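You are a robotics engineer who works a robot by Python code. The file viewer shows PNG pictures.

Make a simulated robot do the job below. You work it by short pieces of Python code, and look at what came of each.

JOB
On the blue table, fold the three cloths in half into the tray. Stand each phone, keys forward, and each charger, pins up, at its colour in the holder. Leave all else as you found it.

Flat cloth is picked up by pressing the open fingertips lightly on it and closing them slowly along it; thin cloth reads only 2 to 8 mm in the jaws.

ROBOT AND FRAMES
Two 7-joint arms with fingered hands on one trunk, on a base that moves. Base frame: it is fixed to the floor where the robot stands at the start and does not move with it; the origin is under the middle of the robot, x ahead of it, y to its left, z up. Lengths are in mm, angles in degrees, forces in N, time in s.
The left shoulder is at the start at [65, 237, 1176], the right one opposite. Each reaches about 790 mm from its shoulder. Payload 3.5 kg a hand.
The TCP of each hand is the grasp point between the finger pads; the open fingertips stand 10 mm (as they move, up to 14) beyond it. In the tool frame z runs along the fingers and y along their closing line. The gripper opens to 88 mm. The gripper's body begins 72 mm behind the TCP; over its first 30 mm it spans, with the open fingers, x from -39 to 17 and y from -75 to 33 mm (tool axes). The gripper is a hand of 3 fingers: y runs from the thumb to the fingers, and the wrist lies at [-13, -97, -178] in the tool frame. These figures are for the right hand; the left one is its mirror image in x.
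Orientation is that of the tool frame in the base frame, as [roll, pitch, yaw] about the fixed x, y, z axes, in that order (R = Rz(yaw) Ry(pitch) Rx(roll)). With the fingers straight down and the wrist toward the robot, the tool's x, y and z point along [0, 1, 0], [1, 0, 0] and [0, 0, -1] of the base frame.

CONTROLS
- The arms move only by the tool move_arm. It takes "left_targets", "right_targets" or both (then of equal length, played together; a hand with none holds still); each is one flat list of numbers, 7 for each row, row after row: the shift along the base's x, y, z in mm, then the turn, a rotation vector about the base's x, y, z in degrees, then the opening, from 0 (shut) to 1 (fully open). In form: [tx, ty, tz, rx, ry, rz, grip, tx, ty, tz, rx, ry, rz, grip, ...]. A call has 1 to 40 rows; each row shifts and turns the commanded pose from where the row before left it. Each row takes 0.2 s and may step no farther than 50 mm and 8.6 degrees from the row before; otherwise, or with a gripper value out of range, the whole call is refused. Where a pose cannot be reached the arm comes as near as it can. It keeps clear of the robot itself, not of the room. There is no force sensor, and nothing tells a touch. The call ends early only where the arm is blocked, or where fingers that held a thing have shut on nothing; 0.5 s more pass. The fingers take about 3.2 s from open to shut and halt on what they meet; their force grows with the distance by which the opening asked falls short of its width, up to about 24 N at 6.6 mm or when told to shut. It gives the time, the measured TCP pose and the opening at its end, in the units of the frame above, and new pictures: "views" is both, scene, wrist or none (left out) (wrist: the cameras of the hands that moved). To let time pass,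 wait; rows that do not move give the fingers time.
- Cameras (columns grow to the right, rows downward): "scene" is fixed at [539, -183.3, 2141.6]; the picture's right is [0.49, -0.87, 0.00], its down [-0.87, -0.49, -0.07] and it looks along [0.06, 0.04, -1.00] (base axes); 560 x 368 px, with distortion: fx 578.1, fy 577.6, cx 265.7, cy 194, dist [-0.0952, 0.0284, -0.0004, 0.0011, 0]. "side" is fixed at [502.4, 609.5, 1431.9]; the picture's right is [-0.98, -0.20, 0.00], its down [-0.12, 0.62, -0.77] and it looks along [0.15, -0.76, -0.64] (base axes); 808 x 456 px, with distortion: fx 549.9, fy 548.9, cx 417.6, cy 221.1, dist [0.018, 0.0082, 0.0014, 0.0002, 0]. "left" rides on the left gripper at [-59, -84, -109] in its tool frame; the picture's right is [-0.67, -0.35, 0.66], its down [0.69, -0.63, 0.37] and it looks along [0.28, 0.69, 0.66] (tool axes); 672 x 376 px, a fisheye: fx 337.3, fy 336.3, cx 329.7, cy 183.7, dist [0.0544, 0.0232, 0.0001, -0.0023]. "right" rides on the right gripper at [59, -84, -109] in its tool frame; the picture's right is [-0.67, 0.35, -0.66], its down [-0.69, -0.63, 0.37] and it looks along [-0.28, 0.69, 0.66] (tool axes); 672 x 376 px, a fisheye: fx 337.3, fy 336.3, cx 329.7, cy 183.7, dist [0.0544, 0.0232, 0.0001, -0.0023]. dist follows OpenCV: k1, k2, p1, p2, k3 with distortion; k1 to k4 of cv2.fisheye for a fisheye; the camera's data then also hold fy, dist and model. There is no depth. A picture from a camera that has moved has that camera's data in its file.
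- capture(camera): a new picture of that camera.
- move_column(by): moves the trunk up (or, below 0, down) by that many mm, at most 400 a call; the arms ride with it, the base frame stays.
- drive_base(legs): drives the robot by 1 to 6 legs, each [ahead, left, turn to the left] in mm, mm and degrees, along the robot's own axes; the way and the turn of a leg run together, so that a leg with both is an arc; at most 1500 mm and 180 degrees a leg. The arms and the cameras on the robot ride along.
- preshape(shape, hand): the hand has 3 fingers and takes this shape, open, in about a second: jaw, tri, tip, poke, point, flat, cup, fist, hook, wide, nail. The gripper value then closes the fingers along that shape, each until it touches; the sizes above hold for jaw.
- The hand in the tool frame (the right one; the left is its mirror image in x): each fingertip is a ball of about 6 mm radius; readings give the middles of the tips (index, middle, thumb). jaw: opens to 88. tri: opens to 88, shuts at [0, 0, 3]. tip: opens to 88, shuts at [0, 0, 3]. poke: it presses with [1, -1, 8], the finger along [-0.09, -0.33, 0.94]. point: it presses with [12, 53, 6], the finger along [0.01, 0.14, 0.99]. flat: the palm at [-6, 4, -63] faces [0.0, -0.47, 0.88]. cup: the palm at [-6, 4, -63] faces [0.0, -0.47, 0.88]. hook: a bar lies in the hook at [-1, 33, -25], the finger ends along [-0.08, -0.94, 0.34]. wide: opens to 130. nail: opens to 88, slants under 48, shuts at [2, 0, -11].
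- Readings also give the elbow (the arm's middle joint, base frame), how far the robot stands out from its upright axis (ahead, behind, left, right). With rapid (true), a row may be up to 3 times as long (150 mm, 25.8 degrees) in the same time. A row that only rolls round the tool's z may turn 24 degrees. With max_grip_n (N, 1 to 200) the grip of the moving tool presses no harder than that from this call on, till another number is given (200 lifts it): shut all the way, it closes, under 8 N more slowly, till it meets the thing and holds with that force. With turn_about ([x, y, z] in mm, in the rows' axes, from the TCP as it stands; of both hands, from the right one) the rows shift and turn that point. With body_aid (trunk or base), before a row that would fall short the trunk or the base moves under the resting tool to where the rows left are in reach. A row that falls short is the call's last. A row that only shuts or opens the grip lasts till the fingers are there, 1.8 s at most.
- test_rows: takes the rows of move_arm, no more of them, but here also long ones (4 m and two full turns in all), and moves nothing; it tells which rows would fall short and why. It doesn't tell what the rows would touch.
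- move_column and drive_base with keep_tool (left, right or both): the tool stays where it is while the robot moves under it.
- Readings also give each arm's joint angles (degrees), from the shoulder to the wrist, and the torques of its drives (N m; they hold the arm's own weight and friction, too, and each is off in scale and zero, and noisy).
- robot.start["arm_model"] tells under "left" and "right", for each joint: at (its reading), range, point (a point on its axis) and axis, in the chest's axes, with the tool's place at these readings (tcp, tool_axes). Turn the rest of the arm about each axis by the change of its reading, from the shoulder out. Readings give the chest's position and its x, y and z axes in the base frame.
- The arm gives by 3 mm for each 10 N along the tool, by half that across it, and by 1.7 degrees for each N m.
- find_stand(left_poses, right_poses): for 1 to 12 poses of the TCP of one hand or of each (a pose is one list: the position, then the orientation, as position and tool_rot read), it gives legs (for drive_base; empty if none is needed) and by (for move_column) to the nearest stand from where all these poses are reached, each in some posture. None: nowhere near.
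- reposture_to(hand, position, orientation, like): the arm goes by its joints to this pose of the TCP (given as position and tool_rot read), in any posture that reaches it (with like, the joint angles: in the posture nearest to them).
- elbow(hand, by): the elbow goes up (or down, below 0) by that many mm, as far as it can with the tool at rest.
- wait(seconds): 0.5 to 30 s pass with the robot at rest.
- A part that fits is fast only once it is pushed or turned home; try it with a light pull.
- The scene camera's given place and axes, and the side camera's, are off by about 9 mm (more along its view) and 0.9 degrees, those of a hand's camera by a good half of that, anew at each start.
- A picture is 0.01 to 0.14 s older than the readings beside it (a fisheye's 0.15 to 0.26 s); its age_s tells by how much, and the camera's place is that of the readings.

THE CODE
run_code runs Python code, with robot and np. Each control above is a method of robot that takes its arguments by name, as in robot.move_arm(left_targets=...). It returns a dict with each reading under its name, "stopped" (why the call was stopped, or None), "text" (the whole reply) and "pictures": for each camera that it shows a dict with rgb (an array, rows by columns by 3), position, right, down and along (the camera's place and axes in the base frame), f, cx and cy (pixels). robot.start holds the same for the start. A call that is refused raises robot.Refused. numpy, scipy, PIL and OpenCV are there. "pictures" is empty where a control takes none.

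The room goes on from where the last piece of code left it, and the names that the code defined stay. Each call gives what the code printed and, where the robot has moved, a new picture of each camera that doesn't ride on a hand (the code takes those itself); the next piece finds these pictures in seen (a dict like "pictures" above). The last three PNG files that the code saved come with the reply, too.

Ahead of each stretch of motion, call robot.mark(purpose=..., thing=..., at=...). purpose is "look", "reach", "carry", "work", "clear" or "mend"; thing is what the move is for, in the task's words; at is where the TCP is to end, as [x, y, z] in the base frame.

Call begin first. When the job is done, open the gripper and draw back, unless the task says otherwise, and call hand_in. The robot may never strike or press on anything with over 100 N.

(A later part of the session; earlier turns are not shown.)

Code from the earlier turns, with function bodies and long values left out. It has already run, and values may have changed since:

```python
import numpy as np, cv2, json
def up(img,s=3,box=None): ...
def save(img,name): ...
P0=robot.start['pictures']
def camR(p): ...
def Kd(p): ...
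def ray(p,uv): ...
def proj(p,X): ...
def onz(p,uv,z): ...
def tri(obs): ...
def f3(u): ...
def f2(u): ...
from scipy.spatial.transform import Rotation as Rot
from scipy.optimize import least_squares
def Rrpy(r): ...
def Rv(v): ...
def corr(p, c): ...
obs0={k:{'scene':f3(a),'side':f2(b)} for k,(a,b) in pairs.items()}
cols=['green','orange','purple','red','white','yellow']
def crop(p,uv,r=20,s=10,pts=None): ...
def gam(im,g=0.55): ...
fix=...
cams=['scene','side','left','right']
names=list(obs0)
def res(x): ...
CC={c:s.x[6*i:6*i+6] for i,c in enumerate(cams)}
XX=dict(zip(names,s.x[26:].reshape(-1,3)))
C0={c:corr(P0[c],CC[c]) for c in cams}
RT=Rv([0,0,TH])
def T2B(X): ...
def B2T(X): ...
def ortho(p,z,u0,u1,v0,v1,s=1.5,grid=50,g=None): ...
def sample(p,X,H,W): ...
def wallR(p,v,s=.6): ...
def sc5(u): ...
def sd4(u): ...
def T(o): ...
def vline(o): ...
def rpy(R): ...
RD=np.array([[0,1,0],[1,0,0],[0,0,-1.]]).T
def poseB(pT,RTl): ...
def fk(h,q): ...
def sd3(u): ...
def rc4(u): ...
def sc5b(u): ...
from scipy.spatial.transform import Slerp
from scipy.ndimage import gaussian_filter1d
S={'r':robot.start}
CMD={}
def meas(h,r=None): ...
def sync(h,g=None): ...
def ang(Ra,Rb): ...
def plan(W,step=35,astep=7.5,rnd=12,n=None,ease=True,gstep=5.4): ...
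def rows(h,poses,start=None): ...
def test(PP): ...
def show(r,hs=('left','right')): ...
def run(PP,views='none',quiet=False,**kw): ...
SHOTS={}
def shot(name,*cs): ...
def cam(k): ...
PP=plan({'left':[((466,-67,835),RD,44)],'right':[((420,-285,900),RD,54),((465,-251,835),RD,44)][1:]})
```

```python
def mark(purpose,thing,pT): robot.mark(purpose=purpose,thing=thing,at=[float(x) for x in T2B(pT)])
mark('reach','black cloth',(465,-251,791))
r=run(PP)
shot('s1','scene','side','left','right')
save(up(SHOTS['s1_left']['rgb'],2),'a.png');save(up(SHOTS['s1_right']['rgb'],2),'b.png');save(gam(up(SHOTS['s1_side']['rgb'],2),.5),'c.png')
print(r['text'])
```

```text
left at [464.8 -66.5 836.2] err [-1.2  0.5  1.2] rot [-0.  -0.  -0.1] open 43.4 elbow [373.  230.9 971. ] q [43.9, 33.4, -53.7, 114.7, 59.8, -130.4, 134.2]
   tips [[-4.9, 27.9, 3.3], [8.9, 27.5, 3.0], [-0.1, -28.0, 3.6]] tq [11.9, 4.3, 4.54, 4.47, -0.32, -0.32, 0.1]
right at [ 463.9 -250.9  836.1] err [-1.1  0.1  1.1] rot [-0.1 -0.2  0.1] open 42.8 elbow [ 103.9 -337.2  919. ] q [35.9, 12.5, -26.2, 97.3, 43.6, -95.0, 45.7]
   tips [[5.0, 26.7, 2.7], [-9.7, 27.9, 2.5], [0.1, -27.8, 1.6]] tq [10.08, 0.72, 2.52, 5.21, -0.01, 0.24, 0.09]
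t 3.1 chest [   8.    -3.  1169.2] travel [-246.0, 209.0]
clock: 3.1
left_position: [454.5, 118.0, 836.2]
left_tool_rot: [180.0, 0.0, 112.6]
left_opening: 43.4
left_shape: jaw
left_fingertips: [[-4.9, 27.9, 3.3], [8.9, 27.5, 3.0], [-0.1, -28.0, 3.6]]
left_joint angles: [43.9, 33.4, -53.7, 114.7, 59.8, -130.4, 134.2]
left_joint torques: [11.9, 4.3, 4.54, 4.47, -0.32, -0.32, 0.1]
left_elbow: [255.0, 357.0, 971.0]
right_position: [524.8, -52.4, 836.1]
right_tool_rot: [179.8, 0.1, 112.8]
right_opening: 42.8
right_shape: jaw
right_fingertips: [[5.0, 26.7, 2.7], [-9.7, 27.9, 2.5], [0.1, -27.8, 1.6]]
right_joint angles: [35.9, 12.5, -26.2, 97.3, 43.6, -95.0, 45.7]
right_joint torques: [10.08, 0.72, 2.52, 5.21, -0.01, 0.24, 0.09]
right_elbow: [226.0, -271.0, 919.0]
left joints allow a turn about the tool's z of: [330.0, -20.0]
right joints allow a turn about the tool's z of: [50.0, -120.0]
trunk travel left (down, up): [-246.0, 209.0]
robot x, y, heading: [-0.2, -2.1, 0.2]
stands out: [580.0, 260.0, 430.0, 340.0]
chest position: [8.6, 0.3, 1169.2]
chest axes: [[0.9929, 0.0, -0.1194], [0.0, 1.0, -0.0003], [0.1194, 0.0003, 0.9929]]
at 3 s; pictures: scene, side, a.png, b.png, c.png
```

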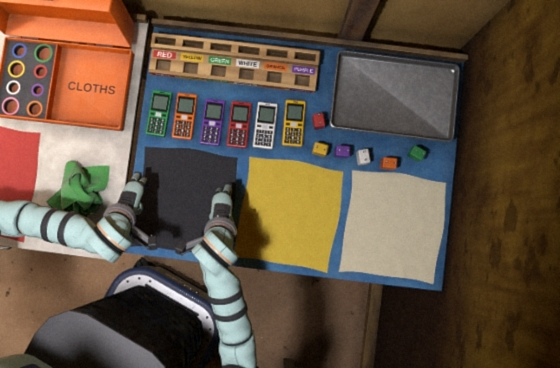

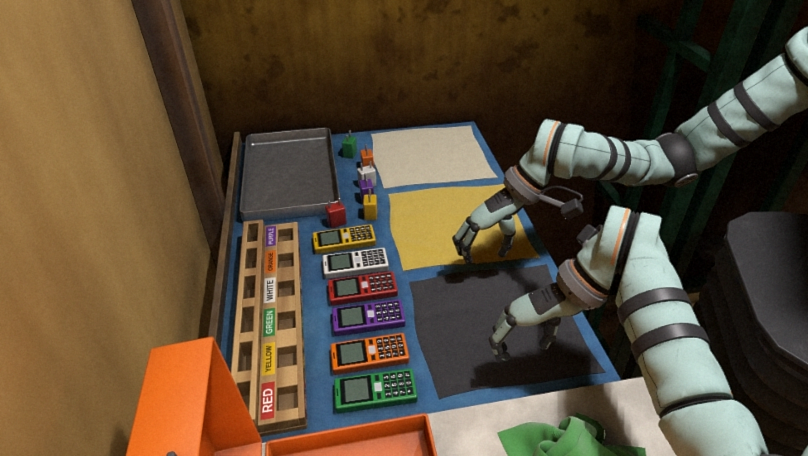

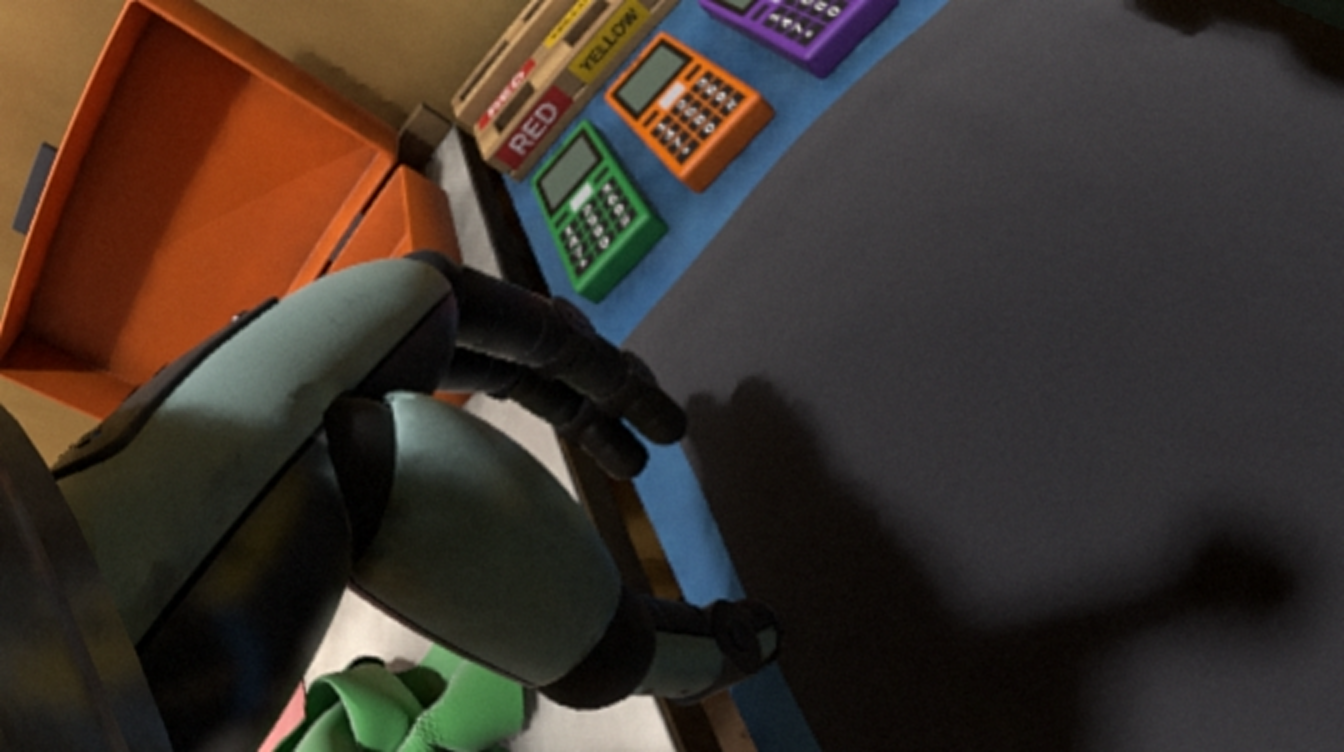

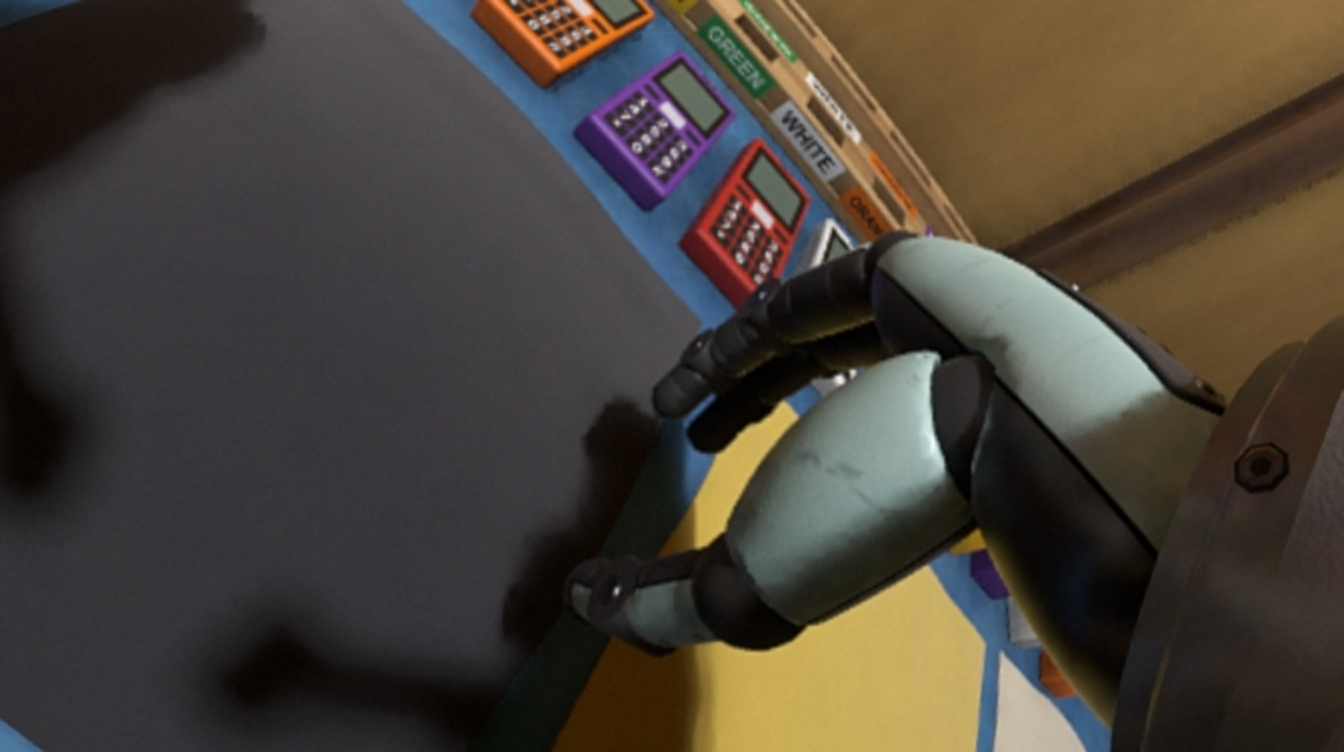

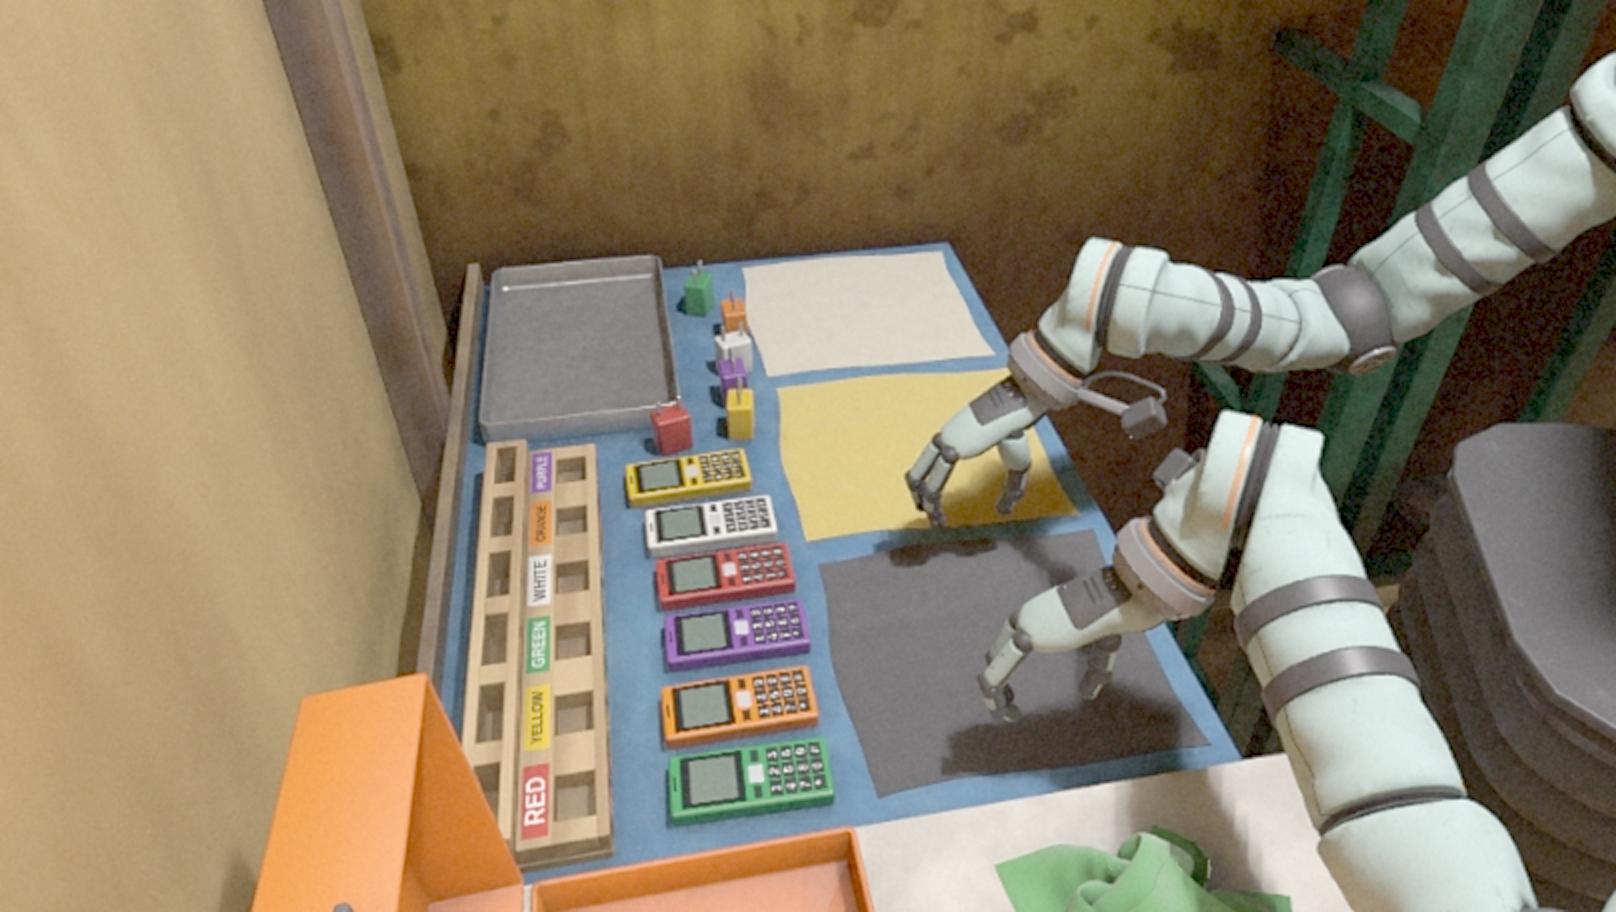

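```python
def patch(p,c,hu,hv,s=2.):
    im=ortho(p,c[2],c[0]-hu,c[0]+hu,c[1]-hv,c[1]+hv,s,grid=0).astype(np.float32)
    return im
def feat(im):
    g=np.sqrt(np.maximum(im,0)).mean(2);return g
def match(p,c,ref,hu,hv,m=6,s=2.,blur=1.0):
    a=cv2.GaussianBlur(feat(patch(p,c,hu+m,hv+m,s)),(0,0),blur);b=cv2.GaussianBlur(ref,(0,0),blur)
    M=cv2.matchTemplate(a,b,cv2.TM_CCOEFF_NORMED);y,x=np.unravel_index(M.argmax(),M.shape)
    if y in(0,M.shape[0]-1) or x in(0,M.shape[1]-1): return None,0
    dy=.5*(M[y-1,x]-M[y+1,x])/(M[y-1,x]-2*M[y,x]+M[y+1,x]);dx=.5*(M[y,x-1]-M[y,x+1])/(M[y,x-1]-2*M[y,x]+M[y,x+1])
    return np.array([c[0]-((y+dy)/s-m),c[1]-((x+dx)/s-m),c[2]]),M[y,x]
hcols=['red','yellow','green','white','orange','purple']
PT={}
for c in cols:
    n=B2T(XX['nav_'+c]);PT['scr_'+c]=dict(c=n+[22,0,0],h=(28,19),plane='ph');PT['key_'+c]=dict(c=n+[-22,0,0],h=(26,19),plane='ph')
for i,c in enumerate(hcols): PT['lab_'+c]=dict(c=np.array([805.5,-66-66.4*i,806.]),h=(10,30),plane='lab')
for k,d in PT.items():
    d['ref']=feat(patch(cam('s0_side'),d['c'],*d['h']))
OBS=[]  # (shot,point,uv,sigma)
for k,o in obs0.items():
    if not k.startswith('nav'):
        for c,uv in o.items(): OBS.append(('s0_'+c,k,np.array(uv),.7))
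for k,uv in {'blackFR':(703,322),'yFR':(982,636),'wFL':(1000,652)}.items(): OBS.append(('s1_right',k,f2(uv),.8))
PTS={k:B2T(XX[k]) for k in names if not k.startswith('nav')};PLN={k:'cloth' for k in PTS};PLN['tNR']=None
for k,d in PT.items(): PTS[k]=d['c'].copy();PLN[k]=d['plane']
def observe(keys,pts=None,thr=.78,verbose=True):
    global OBS
    for sk in keys:
        p=cam(sk);H,W=p['rgb'].shape[:2];got=[]
        for k in (pts or PT):
            d=PT[k];c=PTS[k];OBS=[o for o in OBS if not(o[0]==sk and o[1]==k)]
            cs=T2B(c+np.array([[a*d['h'][0],b*d['h'][1],0] for a in(-1,1) for b in(-1,1)]));q=proj(p,cs)
            if (q<0).any() or (q[:,0]>W-1).any() or (q[:,1]>H-1).any() or ((cs-p['position'])@p['along']<0).any(): continue
            X,sc=match(p,c,d['ref'],*d['h'])
            if sc>thr: OBS.append((sk,k,proj(p,T2B(X))[0],.3));got.append('%s %.2f (%.1f,%.1f)'%(k,sc,*(X-c)[:2]))
        if verbose: print(sk,got)
FIX=[('s0_'+c,B2T(X),np.array(uv),1.5) for c,X,uv in fix]
ZP={'cloth':782.3,'ph':796.,'lab':806.}
def bundle(verbose=True):
    nm=[k for k in PTS if sum(o[1]==k for o in OBS)>=2];ix={k:i for i,k in enumerate(nm)};pl=list(ZP)
    sh=sorted({o[0] for o in OBS}|{f[0] for f in FIX});hs=[k for k in sh if SHOTS[k]['cam'] in('left','right')]
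    G={k:[o for o in OBS if o[0]==k and o[1] in ix] for k in sh}
    n0=24+len(pl);n1=n0+6*len(hs)
    def f(x,det=False):
        r=[x[6*i:6*i+6]/(np.array([5,5,8,.55,.55,.55])*(1 if i<2 else .6)) for i in range(4)]
        r.append((x[n0:n1].reshape(-1,6)/[.5,.5,.5,.08,.08,.08]).ravel())
        X=x[n1:].reshape(-1,3);D={}
        for k in sh:
            i=cams.index(SHOTS[k]['cam']);c=x[6*i:6*i+6]
            if k in hs: j=n0+6*hs.index(k);c=c+x[j:j+6]
            p=corr(SHOTS[k],c)
            if G[k]:
                e=proj(p,T2B(X[[ix[o[1]] for o in G[k]]]))-np.array([o[2] for o in G[k]]);D[k]=e;r.append((e/np.array([o[3] for o in G[k]])[:,None]).ravel())
            for F in FIX:
                if F[0]==k: r.append((proj(p,T2B(F[1]))[0]-F[2])/F[3])
        r.append(np.array([(X[ix[k]][2]-x[24+pl.index(PLN[k])])/.4 for k in nm if PLN[k]]))
        return D if det else np.concatenate(r)
    x0=np.r_[np.concatenate([CC[c] for c in cams]),[ZP[k] for k in pl],np.zeros(6*len(hs)),np.concatenate([PTS[k] for k in nm])]
    s=least_squares(f,x0,loss='soft_l1',max_nfev=25,x_scale='jac');x=s.x
    for i,c in enumerate(cams): CC[c]=x[6*i:6*i+6]
    for i,k in enumerate(pl): ZP[k]=x[24+i]
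    for k in nm: PTS[k]=x[n1:].reshape(-1,3)[ix[k]]
    sd=np.sqrt(np.diag(np.linalg.pinv(s.jac.T@s.jac)))
    if verbose:
        print('cost',round(s.cost,1),{k:round(v,2) for k,v in ZP.items()},'sd',sd[24:n0]);
        for i,c in enumerate(cams): print(c,np.round(CC[c],2).tolist(),np.round(sd[6*i:6*i+6],2).tolist())
        print({k:round(float(np.sqrt((e**2).mean())),2) for k,e in f(x,True).items()})
        for j,k in enumerate(hs): print(k,np.round(x[n0+6*j:n0+6*j+6],2).tolist())
import time;t0=time.time()
observe(['s0_scene','s0_side','s0_left','s0_right','s1_left','s1_right']);bundle()
observe(['s0_scene','s0_side','s0_left','s0_right','s1_left','s1_right']);bundle();print(time.time()-t0)
```

```text
s0_scene ['scr_green 0.96 (-0.2,0.7)', 'key_green 0.87 (-0.5,0.8)', 'scr_orange 0.96 (-0.2,0.5)', 'key_orange 0.86 (-0.3,0.7)', 'scr_purple 0.97 (-0.3,0.2)', 'key_purple 0.89 (-0.3,0.4)', 'scr_red 0.98 (-0.3,0.1)', 'key_red 0.90 (-0.3,0.2)', 'scr_white 0.97 (-0.2,0.3)', 'key_white 0.88 (-0.3,0.3)', 'scr_yellow 0.96 (-0.2,-0.6)', 'key_yellow 0.87 (-0.4,-0.6)', 'lab_red 0.82 (0.8,3.6)', 'lab_yellow 0.84 (1.0,3.5)', 'lab_green 0.87 (1.0,3.4)', 'lab_white 0.91 (1.0,3.3)', 'lab_orange 0.92 (0.5,2.9)', 'lab_purple 0.90 (0.7,3.4)']
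s0_side ['scr_green 1.00 (-0.0,-0.0)', 'key_green 1.00 (-0.0,-0.0)', 'scr_orange 1.00 (-0.0,-0.0)', 'key_orange 1.00 (-0.0,0.0)', 'scr_purple 1.00 (-0.0,-0.0)', 'key_purple 1.00 (-0.0,-0.0)', 'scr_red 1.00 (-0.0,-0.0)', 'key_red 1.00 (-0.0,-0.0)', 'scr_white 1.00 (-0.0,-0.0)', 'key_white 1.00 (0.0,-0.0)', 'scr_yellow 1.00 (-0.0,-0.0)', 'key_yellow 1.00 (-0.0,-0.0)', 'lab_red 1.00 (-0.0,-0.0)', 'lab_yellow 1.00 (-0.0,0.0)', 'lab_green 1.00 (0.0,0.0)', 'lab_white 1.00 (0.0,0.0)', 'lab_orange 1.00 (-0.0,0.0)', 'lab_purple 1.00 (0.0,0.0)']
s0_left ['scr_green 0.97 (0.3,1.6)', 'key_green 0.93 (-0.5,1.5)', 'scr_orange 0.98 (0.4,1.0)', 'key_orange 0.93 (-0.2,0.9)', 'scr_purple 0.98 (0.4,0.2)', 'key_purple 0.92 (-0.3,0.3)', 'scr_red 0.98 (0.5,-0.4)', 'key_red 0.94 (-0.3,-0.2)', 'scr_white 0.98 (0.7,-0.5)', 'key_white 0.87 (0.1,-0.6)', 'scr_yellow 0.97 (0.6,-1.4)', 'key_yellow 0.88 (0.0,-1.2)', 'lab_yellow 0.82 (5.7,3.0)', 'lab_orange 0.91 (5.3,0.7)', 'lab_purple 0.91 (5.5,0.0)']
s0_right []
s1_left ['scr_green 0.87 (5.5,-0.3)', 'key_green 0.88 (3.7,-0.6)', 'scr_orange 0.95 (5.7,-2.4)', 'key_orange 0.89 (4.0,-2.5)']
s1_right ['scr_purple 0.97 (1.9,-0.2)', 'key_purple 0.93 (1.3,0.0)', 'scr_red 0.97 (2.6,-0.9)', 'key_red 0.94 (1.7,-0.5)']
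cost 22.5 {'cloth': np.float64(781.95), 'ph': np.float64(795.84), 'lab': np.float64(809.31)} sd [1.5 1.3 1.4]
scene [-3.46, 0.7, 6.13, -0.59, -0.83, -0.29] [5.81, 4.73, 3.73, 0.21, 0.25, 0.19]
side [0.42, 1.02, 3.85, 0.59, -0.13, -0.33] [2.2, 1.6, 2.58, 0.12, 0.18, 0.18]
left [-2.75, -4.16, 5.24, 0.26, 0.3, 0.01] [0.99, 0.98, 1.41, 0.21, 0.21, 0.15]
right [-1.83, 0.83, -2.05, -0.16, -0.26, 0.1] [1.05, 1.12, 1.71, 0.24, 0.23, 0.17]
{'s0_left': 0.27, 's0_right': 0.35, 's0_scene': 0.3, 's0_side': 0.23, 's1_left': 0.07, 's1_right': 0.58}
s0_left [-0.04, -0.17, -0.1, 0.03, 0.02, -0.01]
s0_right [0.05, -0.1, -0.04, 0.01, 0.0, 0.0]
s1_left [-0.02, 0.09, 0.14, -0.02, -0.0, 0.01]
s1_right [-0.1, 0.13, 0.02, -0.02, -0.02, 0.0]
s0_scene ['scr_green 0.97 (0.0,0.0)', 'key_green 0.87 (-0.0,0.1)', 'scr_orange 0.97 (-0.0,0.1)', 'key_orange 0.86 (-0.0,0.3)', 'scr_purple 0.97 (-0.1,0.0)', 'key_purple 0.89 (0.1,0.0)', 'scr_red 0.98 (-0.1,0.1)', 'key_red 0.90 (0.1,0.1)', 'scr_white 0.97 (-0.1,-0.0)', 'key_white 0.88 (-0.0,0.0)', 'scr_yellow 0.97 (-0.1,0.1)', 'key_yellow 0.87 (-0.1,0.0)', 'lab_red 0.82 (0.1,-0.0)', 'lab_yellow 0.84 (0.1,0.1)', 'lab_green 0.87 (0.2,-0.0)', 'lab_white 0.91 (0.1,-0.1)', 'lab_orange 0.92 (-0.2,-0.4)', 'lab_purple 0.90 (-0.1,-0.1)']
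s0_side ['scr_green 1.00 (0.0,-0.2)', 'key_green 1.00 (0.1,-0.1)', 'scr_orange 1.00 (-0.0,0.0)', 'key_orange 1.00 (-0.0,0.0)', 'scr_purple 1.00 (0.0,-0.0)', 'key_purple 1.00 (0.1,-0.2)', 'scr_red 1.00 (0.1,0.1)', 'key_red 1.00 (0.1,-0.1)', 'scr_white 1.00 (0.1,-0.1)', 'key_white 1.00 (0.1,0.1)', 'scr_yellow 1.00 (0.1,0.0)', 'key_yellow 1.00 (0.1,0.1)', 'lab_red 1.00 (-0.0,0.0)', 'lab_yellow 0.99 (-0.1,0.1)', 'lab_green 1.00 (-0.1,0.0)', 'lab_white 1.00 (-0.0,0.0)', 'lab_orange 1.00 (0.0,0.0)', 'lab_purple 1.00 (-0.1,-0.1)']
s0_left ['scr_green 0.98 (-0.1,0.3)', 'key_green 0.93 (-0.1,0.4)', 'scr_orange 0.98 (-0.1,0.5)', 'key_orange 0.93 (-0.1,0.6)', 'scr_purple 0.98 (-0.1,0.5)', 'key_purple 0.93 (-0.1,0.4)', 'scr_red 0.98 (-0.1,0.6)', 'key_red 0.94 (-0.1,0.5)', 'scr_white 0.98 (-0.1,0.6)', 'key_white 0.88 (-0.2,0.5)', 'scr_yellow 0.97 (-0.0,0.6)', 'key_yellow 0.88 (-0.1,0.6)', 'lab_yellow 0.82 (0.1,0.4)', 'lab_green 0.84 (0.3,0.3)', 'lab_white 0.87 (0.5,0.4)', 'lab_orange 0.92 (-0.0,0.8)', 'lab_purple 0.91 (0.1,0.7)']
s0_right []
s1_left ['scr_green 0.90 (0.4,-0.2)', 'key_green 0.92 (0.2,-0.1)', 'scr_orange 0.97 (0.7,-0.3)', 'key_orange 0.92 (0.3,-0.3)']
s1_right ['scr_purple 0.97 (0.8,0.0)', 'key_purple 0.93 (0.5,0.1)', 'scr_red 0.97 (0.8,-0.2)', 'key_red 0.94 (0.5,-0.0)', 'lab_white 0.78 (3.6,-1.2)', 'lab_orange 0.90 (3.1,-2.2)']
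cost 24.0 {'cloth': np.float64(781.58), 'ph': np.float64(795.53), 'lab': np.float64(809.14)} sd [1.5 1.3 1.4]
scene [-3.15, 1.01, 6.79, -0.58, -0.85, -0.22] [5.62, 4.78, 3.74, 0.21, 0.24, 0.18]
side [0.11, 0.73, 3.87, 0.54, -0.1, -0.26] [2.15, 1.59, 2.59, 0.11, 0.18, 0.17]
left [-2.93, -3.97, 5.7, 0.28, 0.34, 0.06] [0.97, 0.96, 1.38, 0.21, 0.2, 0.14]
right [-0.96, 1.02, -1.72, -0.13, -0.48, 0.06] [0.87, 0.99, 1.67, 0.21, 0.19, 0.16]
{'s0_left': 0.26, 's0_right': 0.32, 's0_scene': 0.29, 's0_side': 0.25, 's1_left': 0.06, 's1_right': 0.62}
s0_left [-0.03, -0.16, -0.08, 0.03, 0.02, -0.0]
s0_right [0.0, -0.12, -0.05, 0.01, 0.01, 0.01]
s1_left [-0.03, 0.09, 0.12, -0.02, -0.0, 0.01]
s1_right [-0.03, 0.15, 0.03, -0.01, -0.02, -0.01]
3.512117624282837
at 3 s; pictures: none, as the robot has not moved
```

```python
PP=plan({'left':[((467,-67,797),RD,44),((467,-67,788.5),RD,44)],'right':[((466,-251,797),RD,44),((466,-251,788.5),RD,44)]},step=[20,4])
r=run(PP)
shot('s2','side','left','right')
save(gam(np.vstack([up(SHOTS['s2_left']['rgb'],3,(200,130,520,376)),up(SHOTS['s2_right']['rgb'],3,(150,130,470,376))]),.5),'a.png');save(gam(up(SHOTS['s2_side']['rgb'],5,(400,200,640,420)),.5),'c.png')
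```

```text
left at [466.  -66.5 790.7] err [-1.   0.5  2.2] rot [ 0.1 -0.1 -0.1] open 43.6 elbow [365.6 234.  964. ] q [42.3, 33.1, -58.4, 109.0, 50.2, -119.1, 130.4]
   tips [[-4.9, 27.9, 3.3], [8.9, 27.5, 3.0], [-0.1, -28.0, 3.6]] tq [11.24, 3.35, 3.74, 4.1, 0.14, -0.01, 0.1]
right at [ 464.3 -250.9  790.9] err [-1.7  0.1  2.4] rot [-0.2 -0.3  0. ] open 43.0 elbow [  92.6 -335.7  912. ] q [33.8, 12.9, -29.0, 91.6, 38.4, -84.5, 42.1]
   tips [[5.0, 26.7, 2.7], [-9.7, 27.9, 2.5], [0.1, -27.8, 1.6]] tq [9.63, 0.29, 2.32, 5.14, -0.06, 0.43, 0.06]
t 4.6 chest [   7.6   -3.  1169.2] travel [-246.0, 209.0]
at 5 s; pictures: scene, side, a.png, c.png
```

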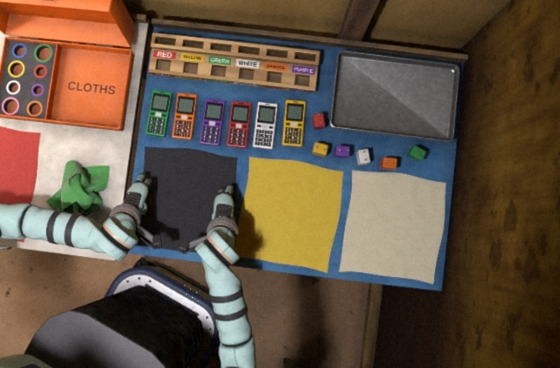

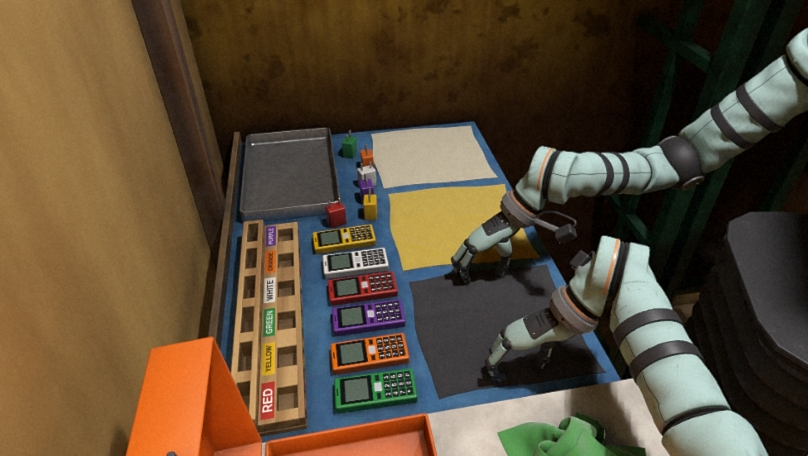

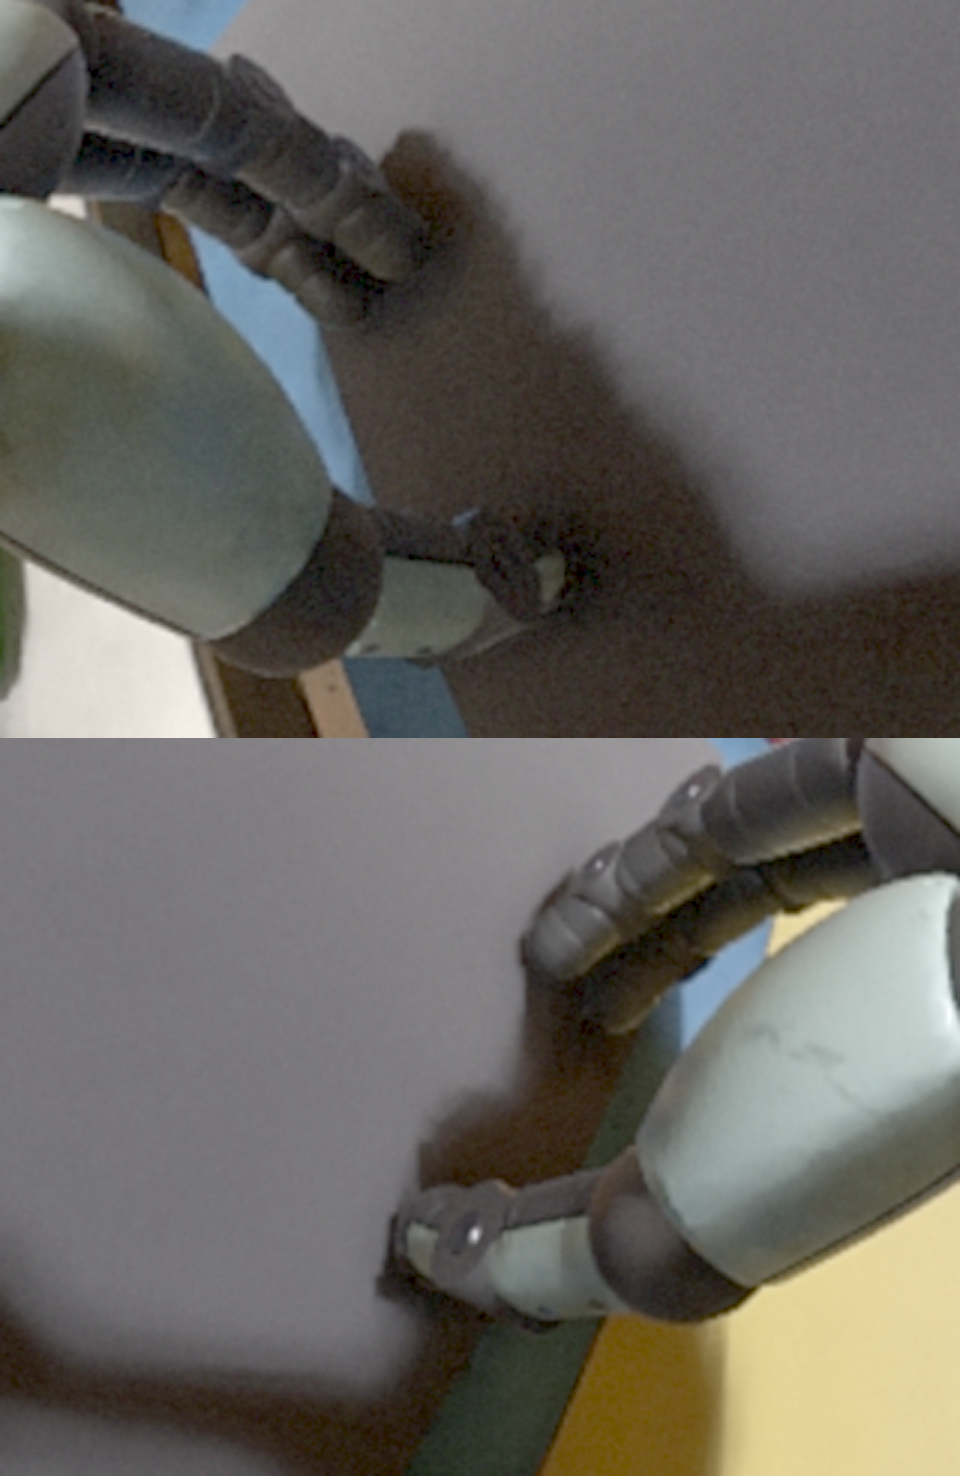

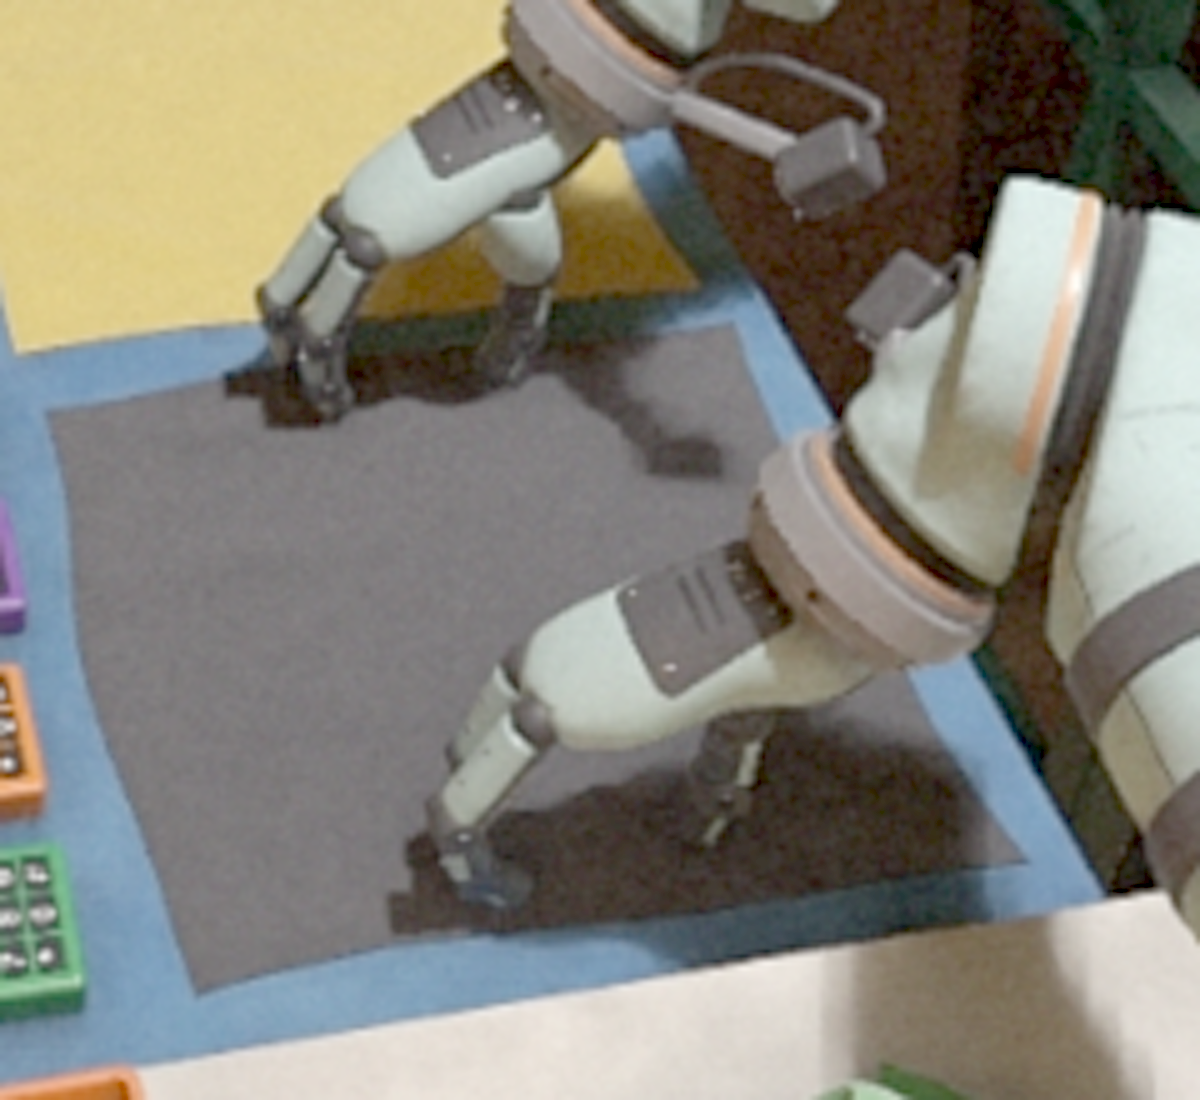

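```python
def hold(hs,gs,dz=0):
    return {h:[(CMD[h][0]+[0,0,dz],CMD[h][1],g) for g in gs] for h in hs}
mark('work','black cloth',(466,-251,790))
r=run(hold(['left','right'],[40,36,32,28,24,20,16,12,8,4,0,0],-0.7))
def look3(nm,box=(400,200,640,420),s=5):
    shot(nm,'scene','side','left','right')
    save(gam(np.vstack([up(SHOTS[nm+'_left']['rgb'],2),up(SHOTS[nm+'_right']['rgb'],2)]),.6),'a.png');save(gam(up(SHOTS[nm+'_side']['rgb'],s,box),.6),'c.png')
look3('s3')
```

```text
clock: 7.3
left_position: [454.7, 117.9, 790.7]
left_tool_rot: [179.9, 0.0, 112.6]
left_opening: 34.8
left_shape: jaw
left_fingertips: [[-4.5, 24.2, 3.4], [8.8, 21.3, 2.8], [0.1, -23.9, 1.9]]
left_joint angles: [42.2, 33.0, -58.3, 109.0, 50.3, -119.3, 130.4]
left_joint torques: [10.7, 4.35, 3.72, 4.2, -0.3, -0.15, 0.1]
left_elbow: [247.0, 357.0, 963.0]
right_position: [525.3, -51.5, 790.1]
right_tool_rot: [179.7, 0.2, 112.8]
right_opening: 28.6
right_shape: jaw
right_fingertips: [[5.1, 18.9, 3.0], [-9.0, 21.6, 3.1], [0.2, -17.7, 1.5]]
right_joint angles: [33.8, 12.8, -29.1, 91.4, 38.2, -84.2, 42.0]
right_joint torques: [8.44, 0.54, 2.24, 4.25, -0.01, -0.08, 0.06]
right_elbow: [215.0, -274.0, 912.0]
left joints allow a turn about the tool's z of: [80.0, -60.0]
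right joints allow a turn about the tool's z of: [50.0, -110.0]
trunk travel left (down, up): [-245.0, 209.0]
robot x, y, heading: [-0.2, -2.1, 0.2]
stands out: [580.0, 260.0, 420.0, 340.0]
chest position: [7.9, 0.4, 1169.1]
chest axes: [[0.9929, 0.0, -0.1188], [0.0, 1.0, -0.0003], [0.1188, 0.0003, 0.9929]]
stopped in row 3 (left hand): the held thing left the tool; the commanded pose is now the measured one
STOPPED stopped in row 3 (left hand): the held thing left the tool; the commanded pose is now the measured one
left at [465.  -66.7 790.7] err [-2.   0.3  2.9] rot [-0.  -0.1 -0.1] open 34.8 elbow [365.6 234.  963. ] q [42.2, 33.0, -58.3, 109.0, 50.3, -119.3, 130.4]
   tips [[-4.5, 24.2, 3.4], [8.8, 21.3, 2.8], [0.1, -23.9, 1.9]] tq [10.7, 4.35, 3.72, 4.2, -0.3, -0.15, 0.1]
right at [ 464.7 -250.2  790.1] err [-1.3  0.8  2.3] rot [-0.2 -0.3  0.1] open 28.6 elbow [  92.6 -335.7  912. ] q [33.8, 12.8, -29.1, 91.4, 38.2, -84.2, 42.0]
   tips [[5.1, 18.9, 3.0], [-9.0, 21.6, 3.1], [0.2, -17.7, 1.5]] tq [8.44, 0.54, 2.24, 4.25, -0.01, -0.08, 0.06]
t 7.3 chest [   7.4   -2.7 1169.1] travel [-245.0, 209.0]
at 7 s; pictures: scene, side, a.png, c.png
```

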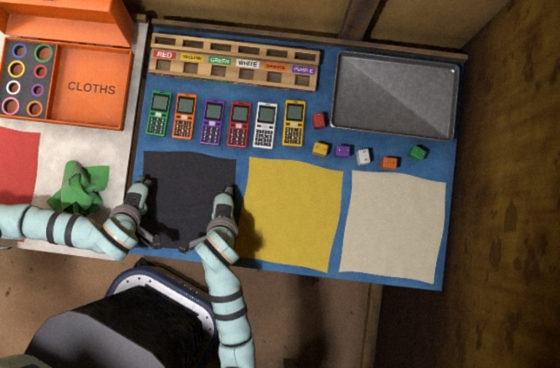

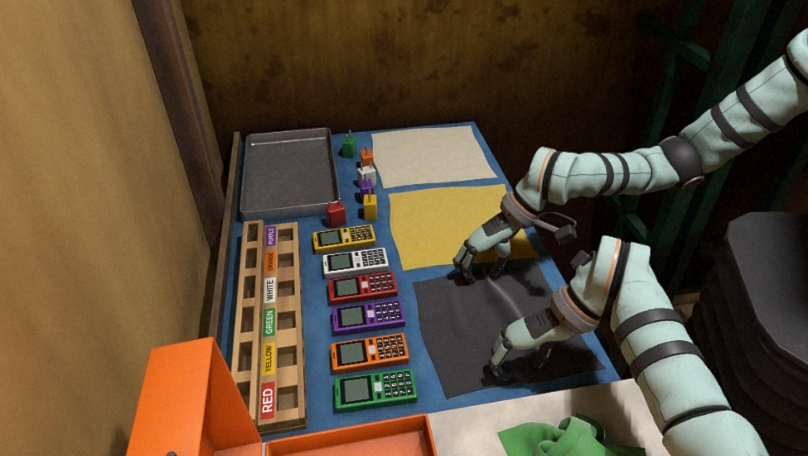

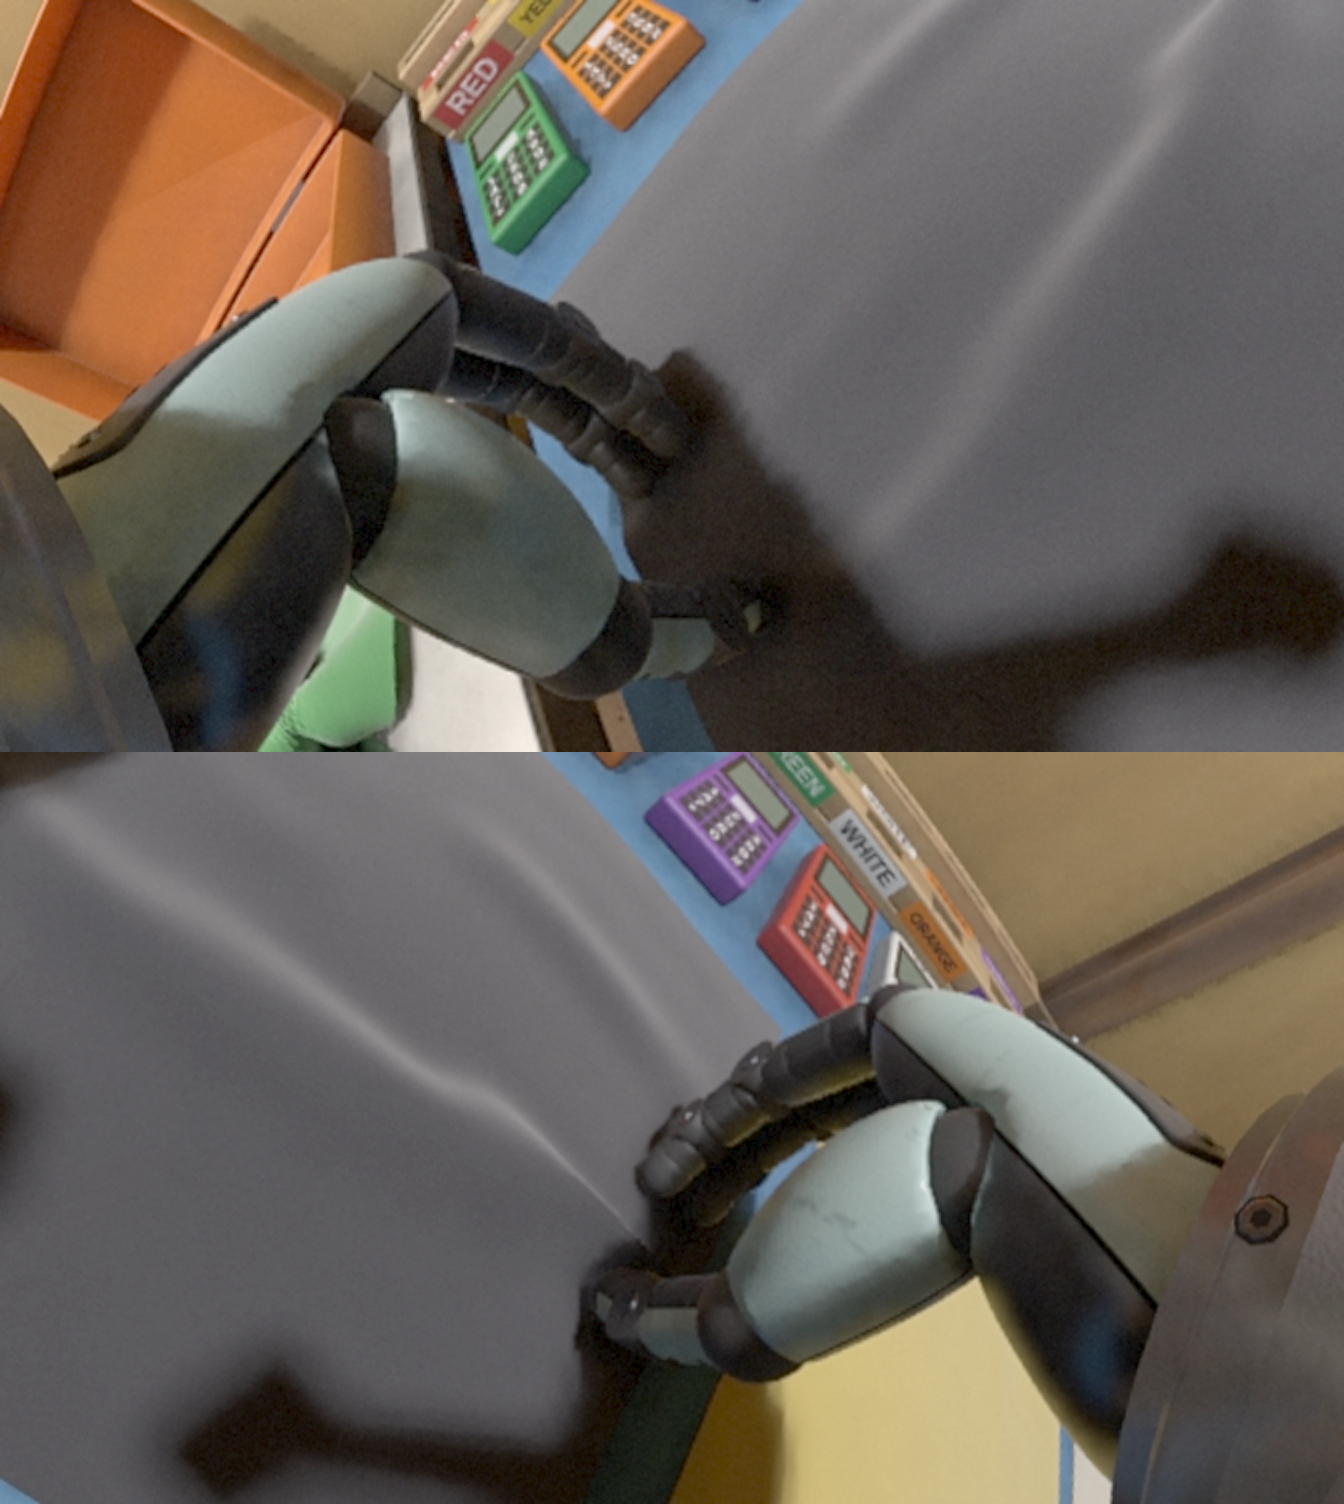

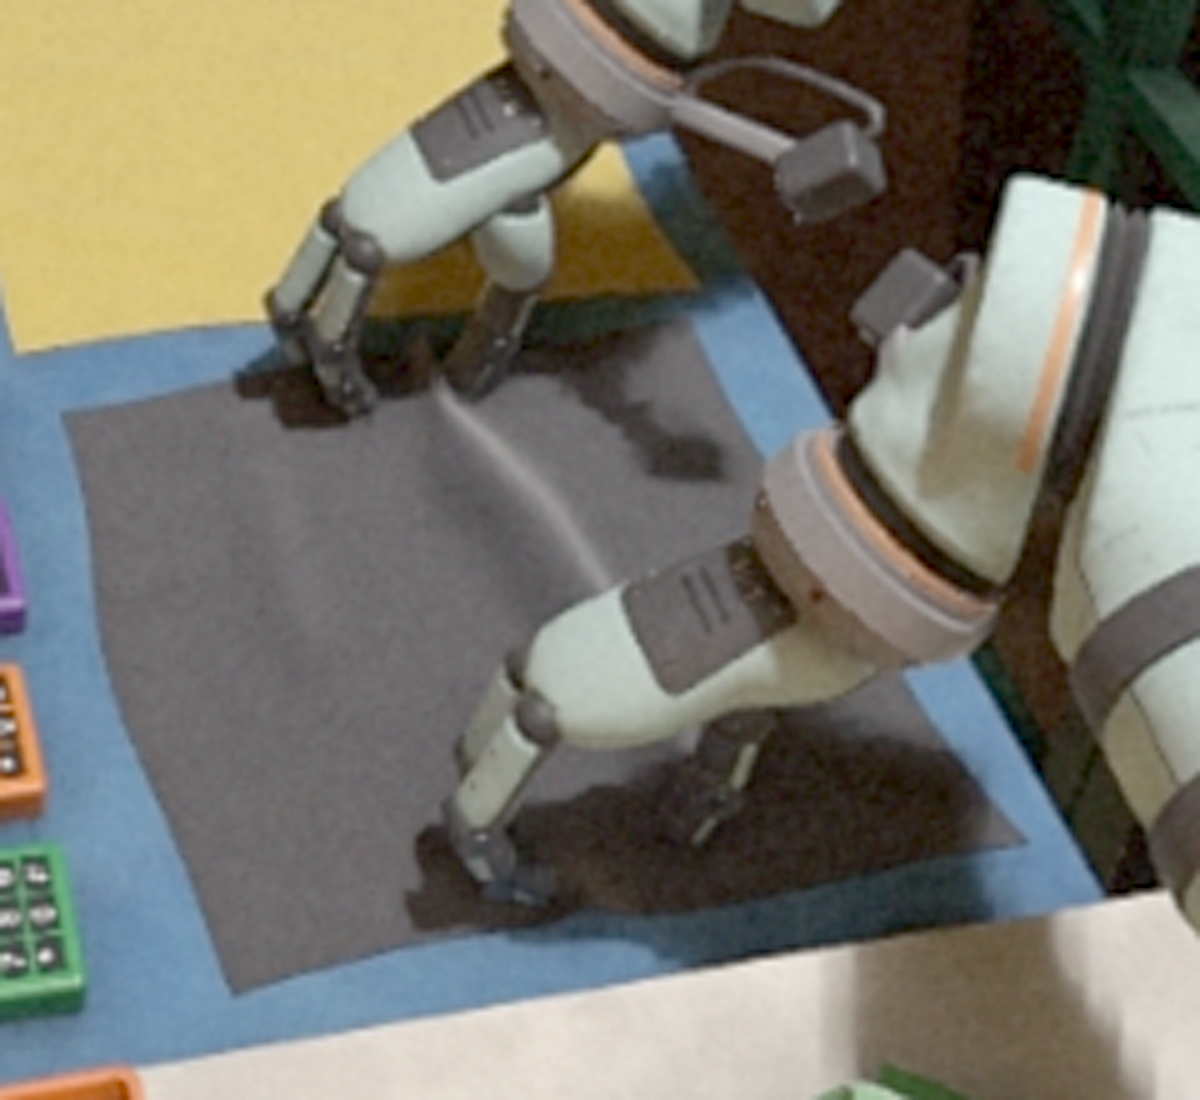

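```python
sync('left',34);sync('right',28)
r=run(hold(['left','right'],[24,0,0],-1.3))
look3('s4')
```

```text
clock: 10.5
left_position: [455.0, 118.0, 791.7]
left_tool_rot: [179.9, 0.0, 112.6]
left_opening: 31.2
left_shape: jaw
left_fingertips: [[-5.9, 21.7, 2.7], [8.9, 21.8, 4.3], [-0.1, -21.6, 2.2]]
left_joint angles: [42.3, 33.0, -58.2, 109.1, 50.3, -119.5, 130.5]
left_joint torques: [10.91, 5.13, 3.79, 3.87, -0.26, 0.02, 0.12]
left_elbow: [247.0, 356.0, 963.0]
right_position: [525.3, -51.2, 789.9]
right_tool_rot: [179.7, 0.2, 112.8]
right_opening: 0.0
right_shape: jaw
right_fingertips: [[4.8, -0.1, 3.1], [-10.8, 0.7, 3.0], [-2.0, 4.4, 0.6]]
right_joint angles: [33.9, 12.8, -29.1, 91.3, 38.2, -84.2, 42.1]
right_joint torques: [8.75, 0.26, 2.48, 4.73, -0.1, -0.04, 0.05]
right_elbow: [215.0, -273.0, 912.0]
left joints allow a turn about the tool's z of: [80.0, -60.0]
right joints allow a turn about the tool's z of: [50.0, -110.0]
trunk travel left (down, up): [-246.0, 209.0]
robot x, y, heading: [-0.2, -2.1, 0.2]
stands out: [560.0, 260.0, 420.0, 340.0]
chest position: [7.8, 0.4, 1169.1]
chest axes: [[0.9929, -0.0001, -0.1187], [0.0, 1.0, -0.0004], [0.1187, 0.0004, 0.9929]]
stopped in row 2 (right hand): the held thing left the tool; the commanded pose is now the measured one
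STOPPED stopped in row 2 (right hand): the held thing left the tool; the commanded pose is now the measured one
left at [465.3 -66.7 791.7] err [ 0.3 -0.   2.3] rot [0. 0. 0.] open 31.2 elbow [365.2 233.1 963. ] q [42.3, 33.0, -58.2, 109.1, 50.3, -119.5, 130.5]
   tips [[-5.9, 21.7, 2.7], [8.9, 21.8, 4.3], [-0.1, -21.6, 2.2]] tq [10.91, 5.13, 3.79, 3.87, -0.26, 0.02, 0.12]
right at [ 464.9 -250.   789.9] err [0.1 0.3 1.1] rot [0. 0. 0.] open 0.0 elbow [  93.  -334.8  912. ] q [33.9, 12.8, -29.1, 91.3, 38.2, -84.2, 42.1]
   tips [[4.8, -0.1, 3.1], [-10.8, 0.7, 3.0], [-2.0, 4.4, 0.6]] tq [8.75, 0.26, 2.48, 4.73, -0.1, -0.04, 0.05]
t 10.5 chest [   7.4   -2.6 1169.1] travel [-246.0, 209.0]
at 11 s; pictures: scene, side, a.png, c.png
```

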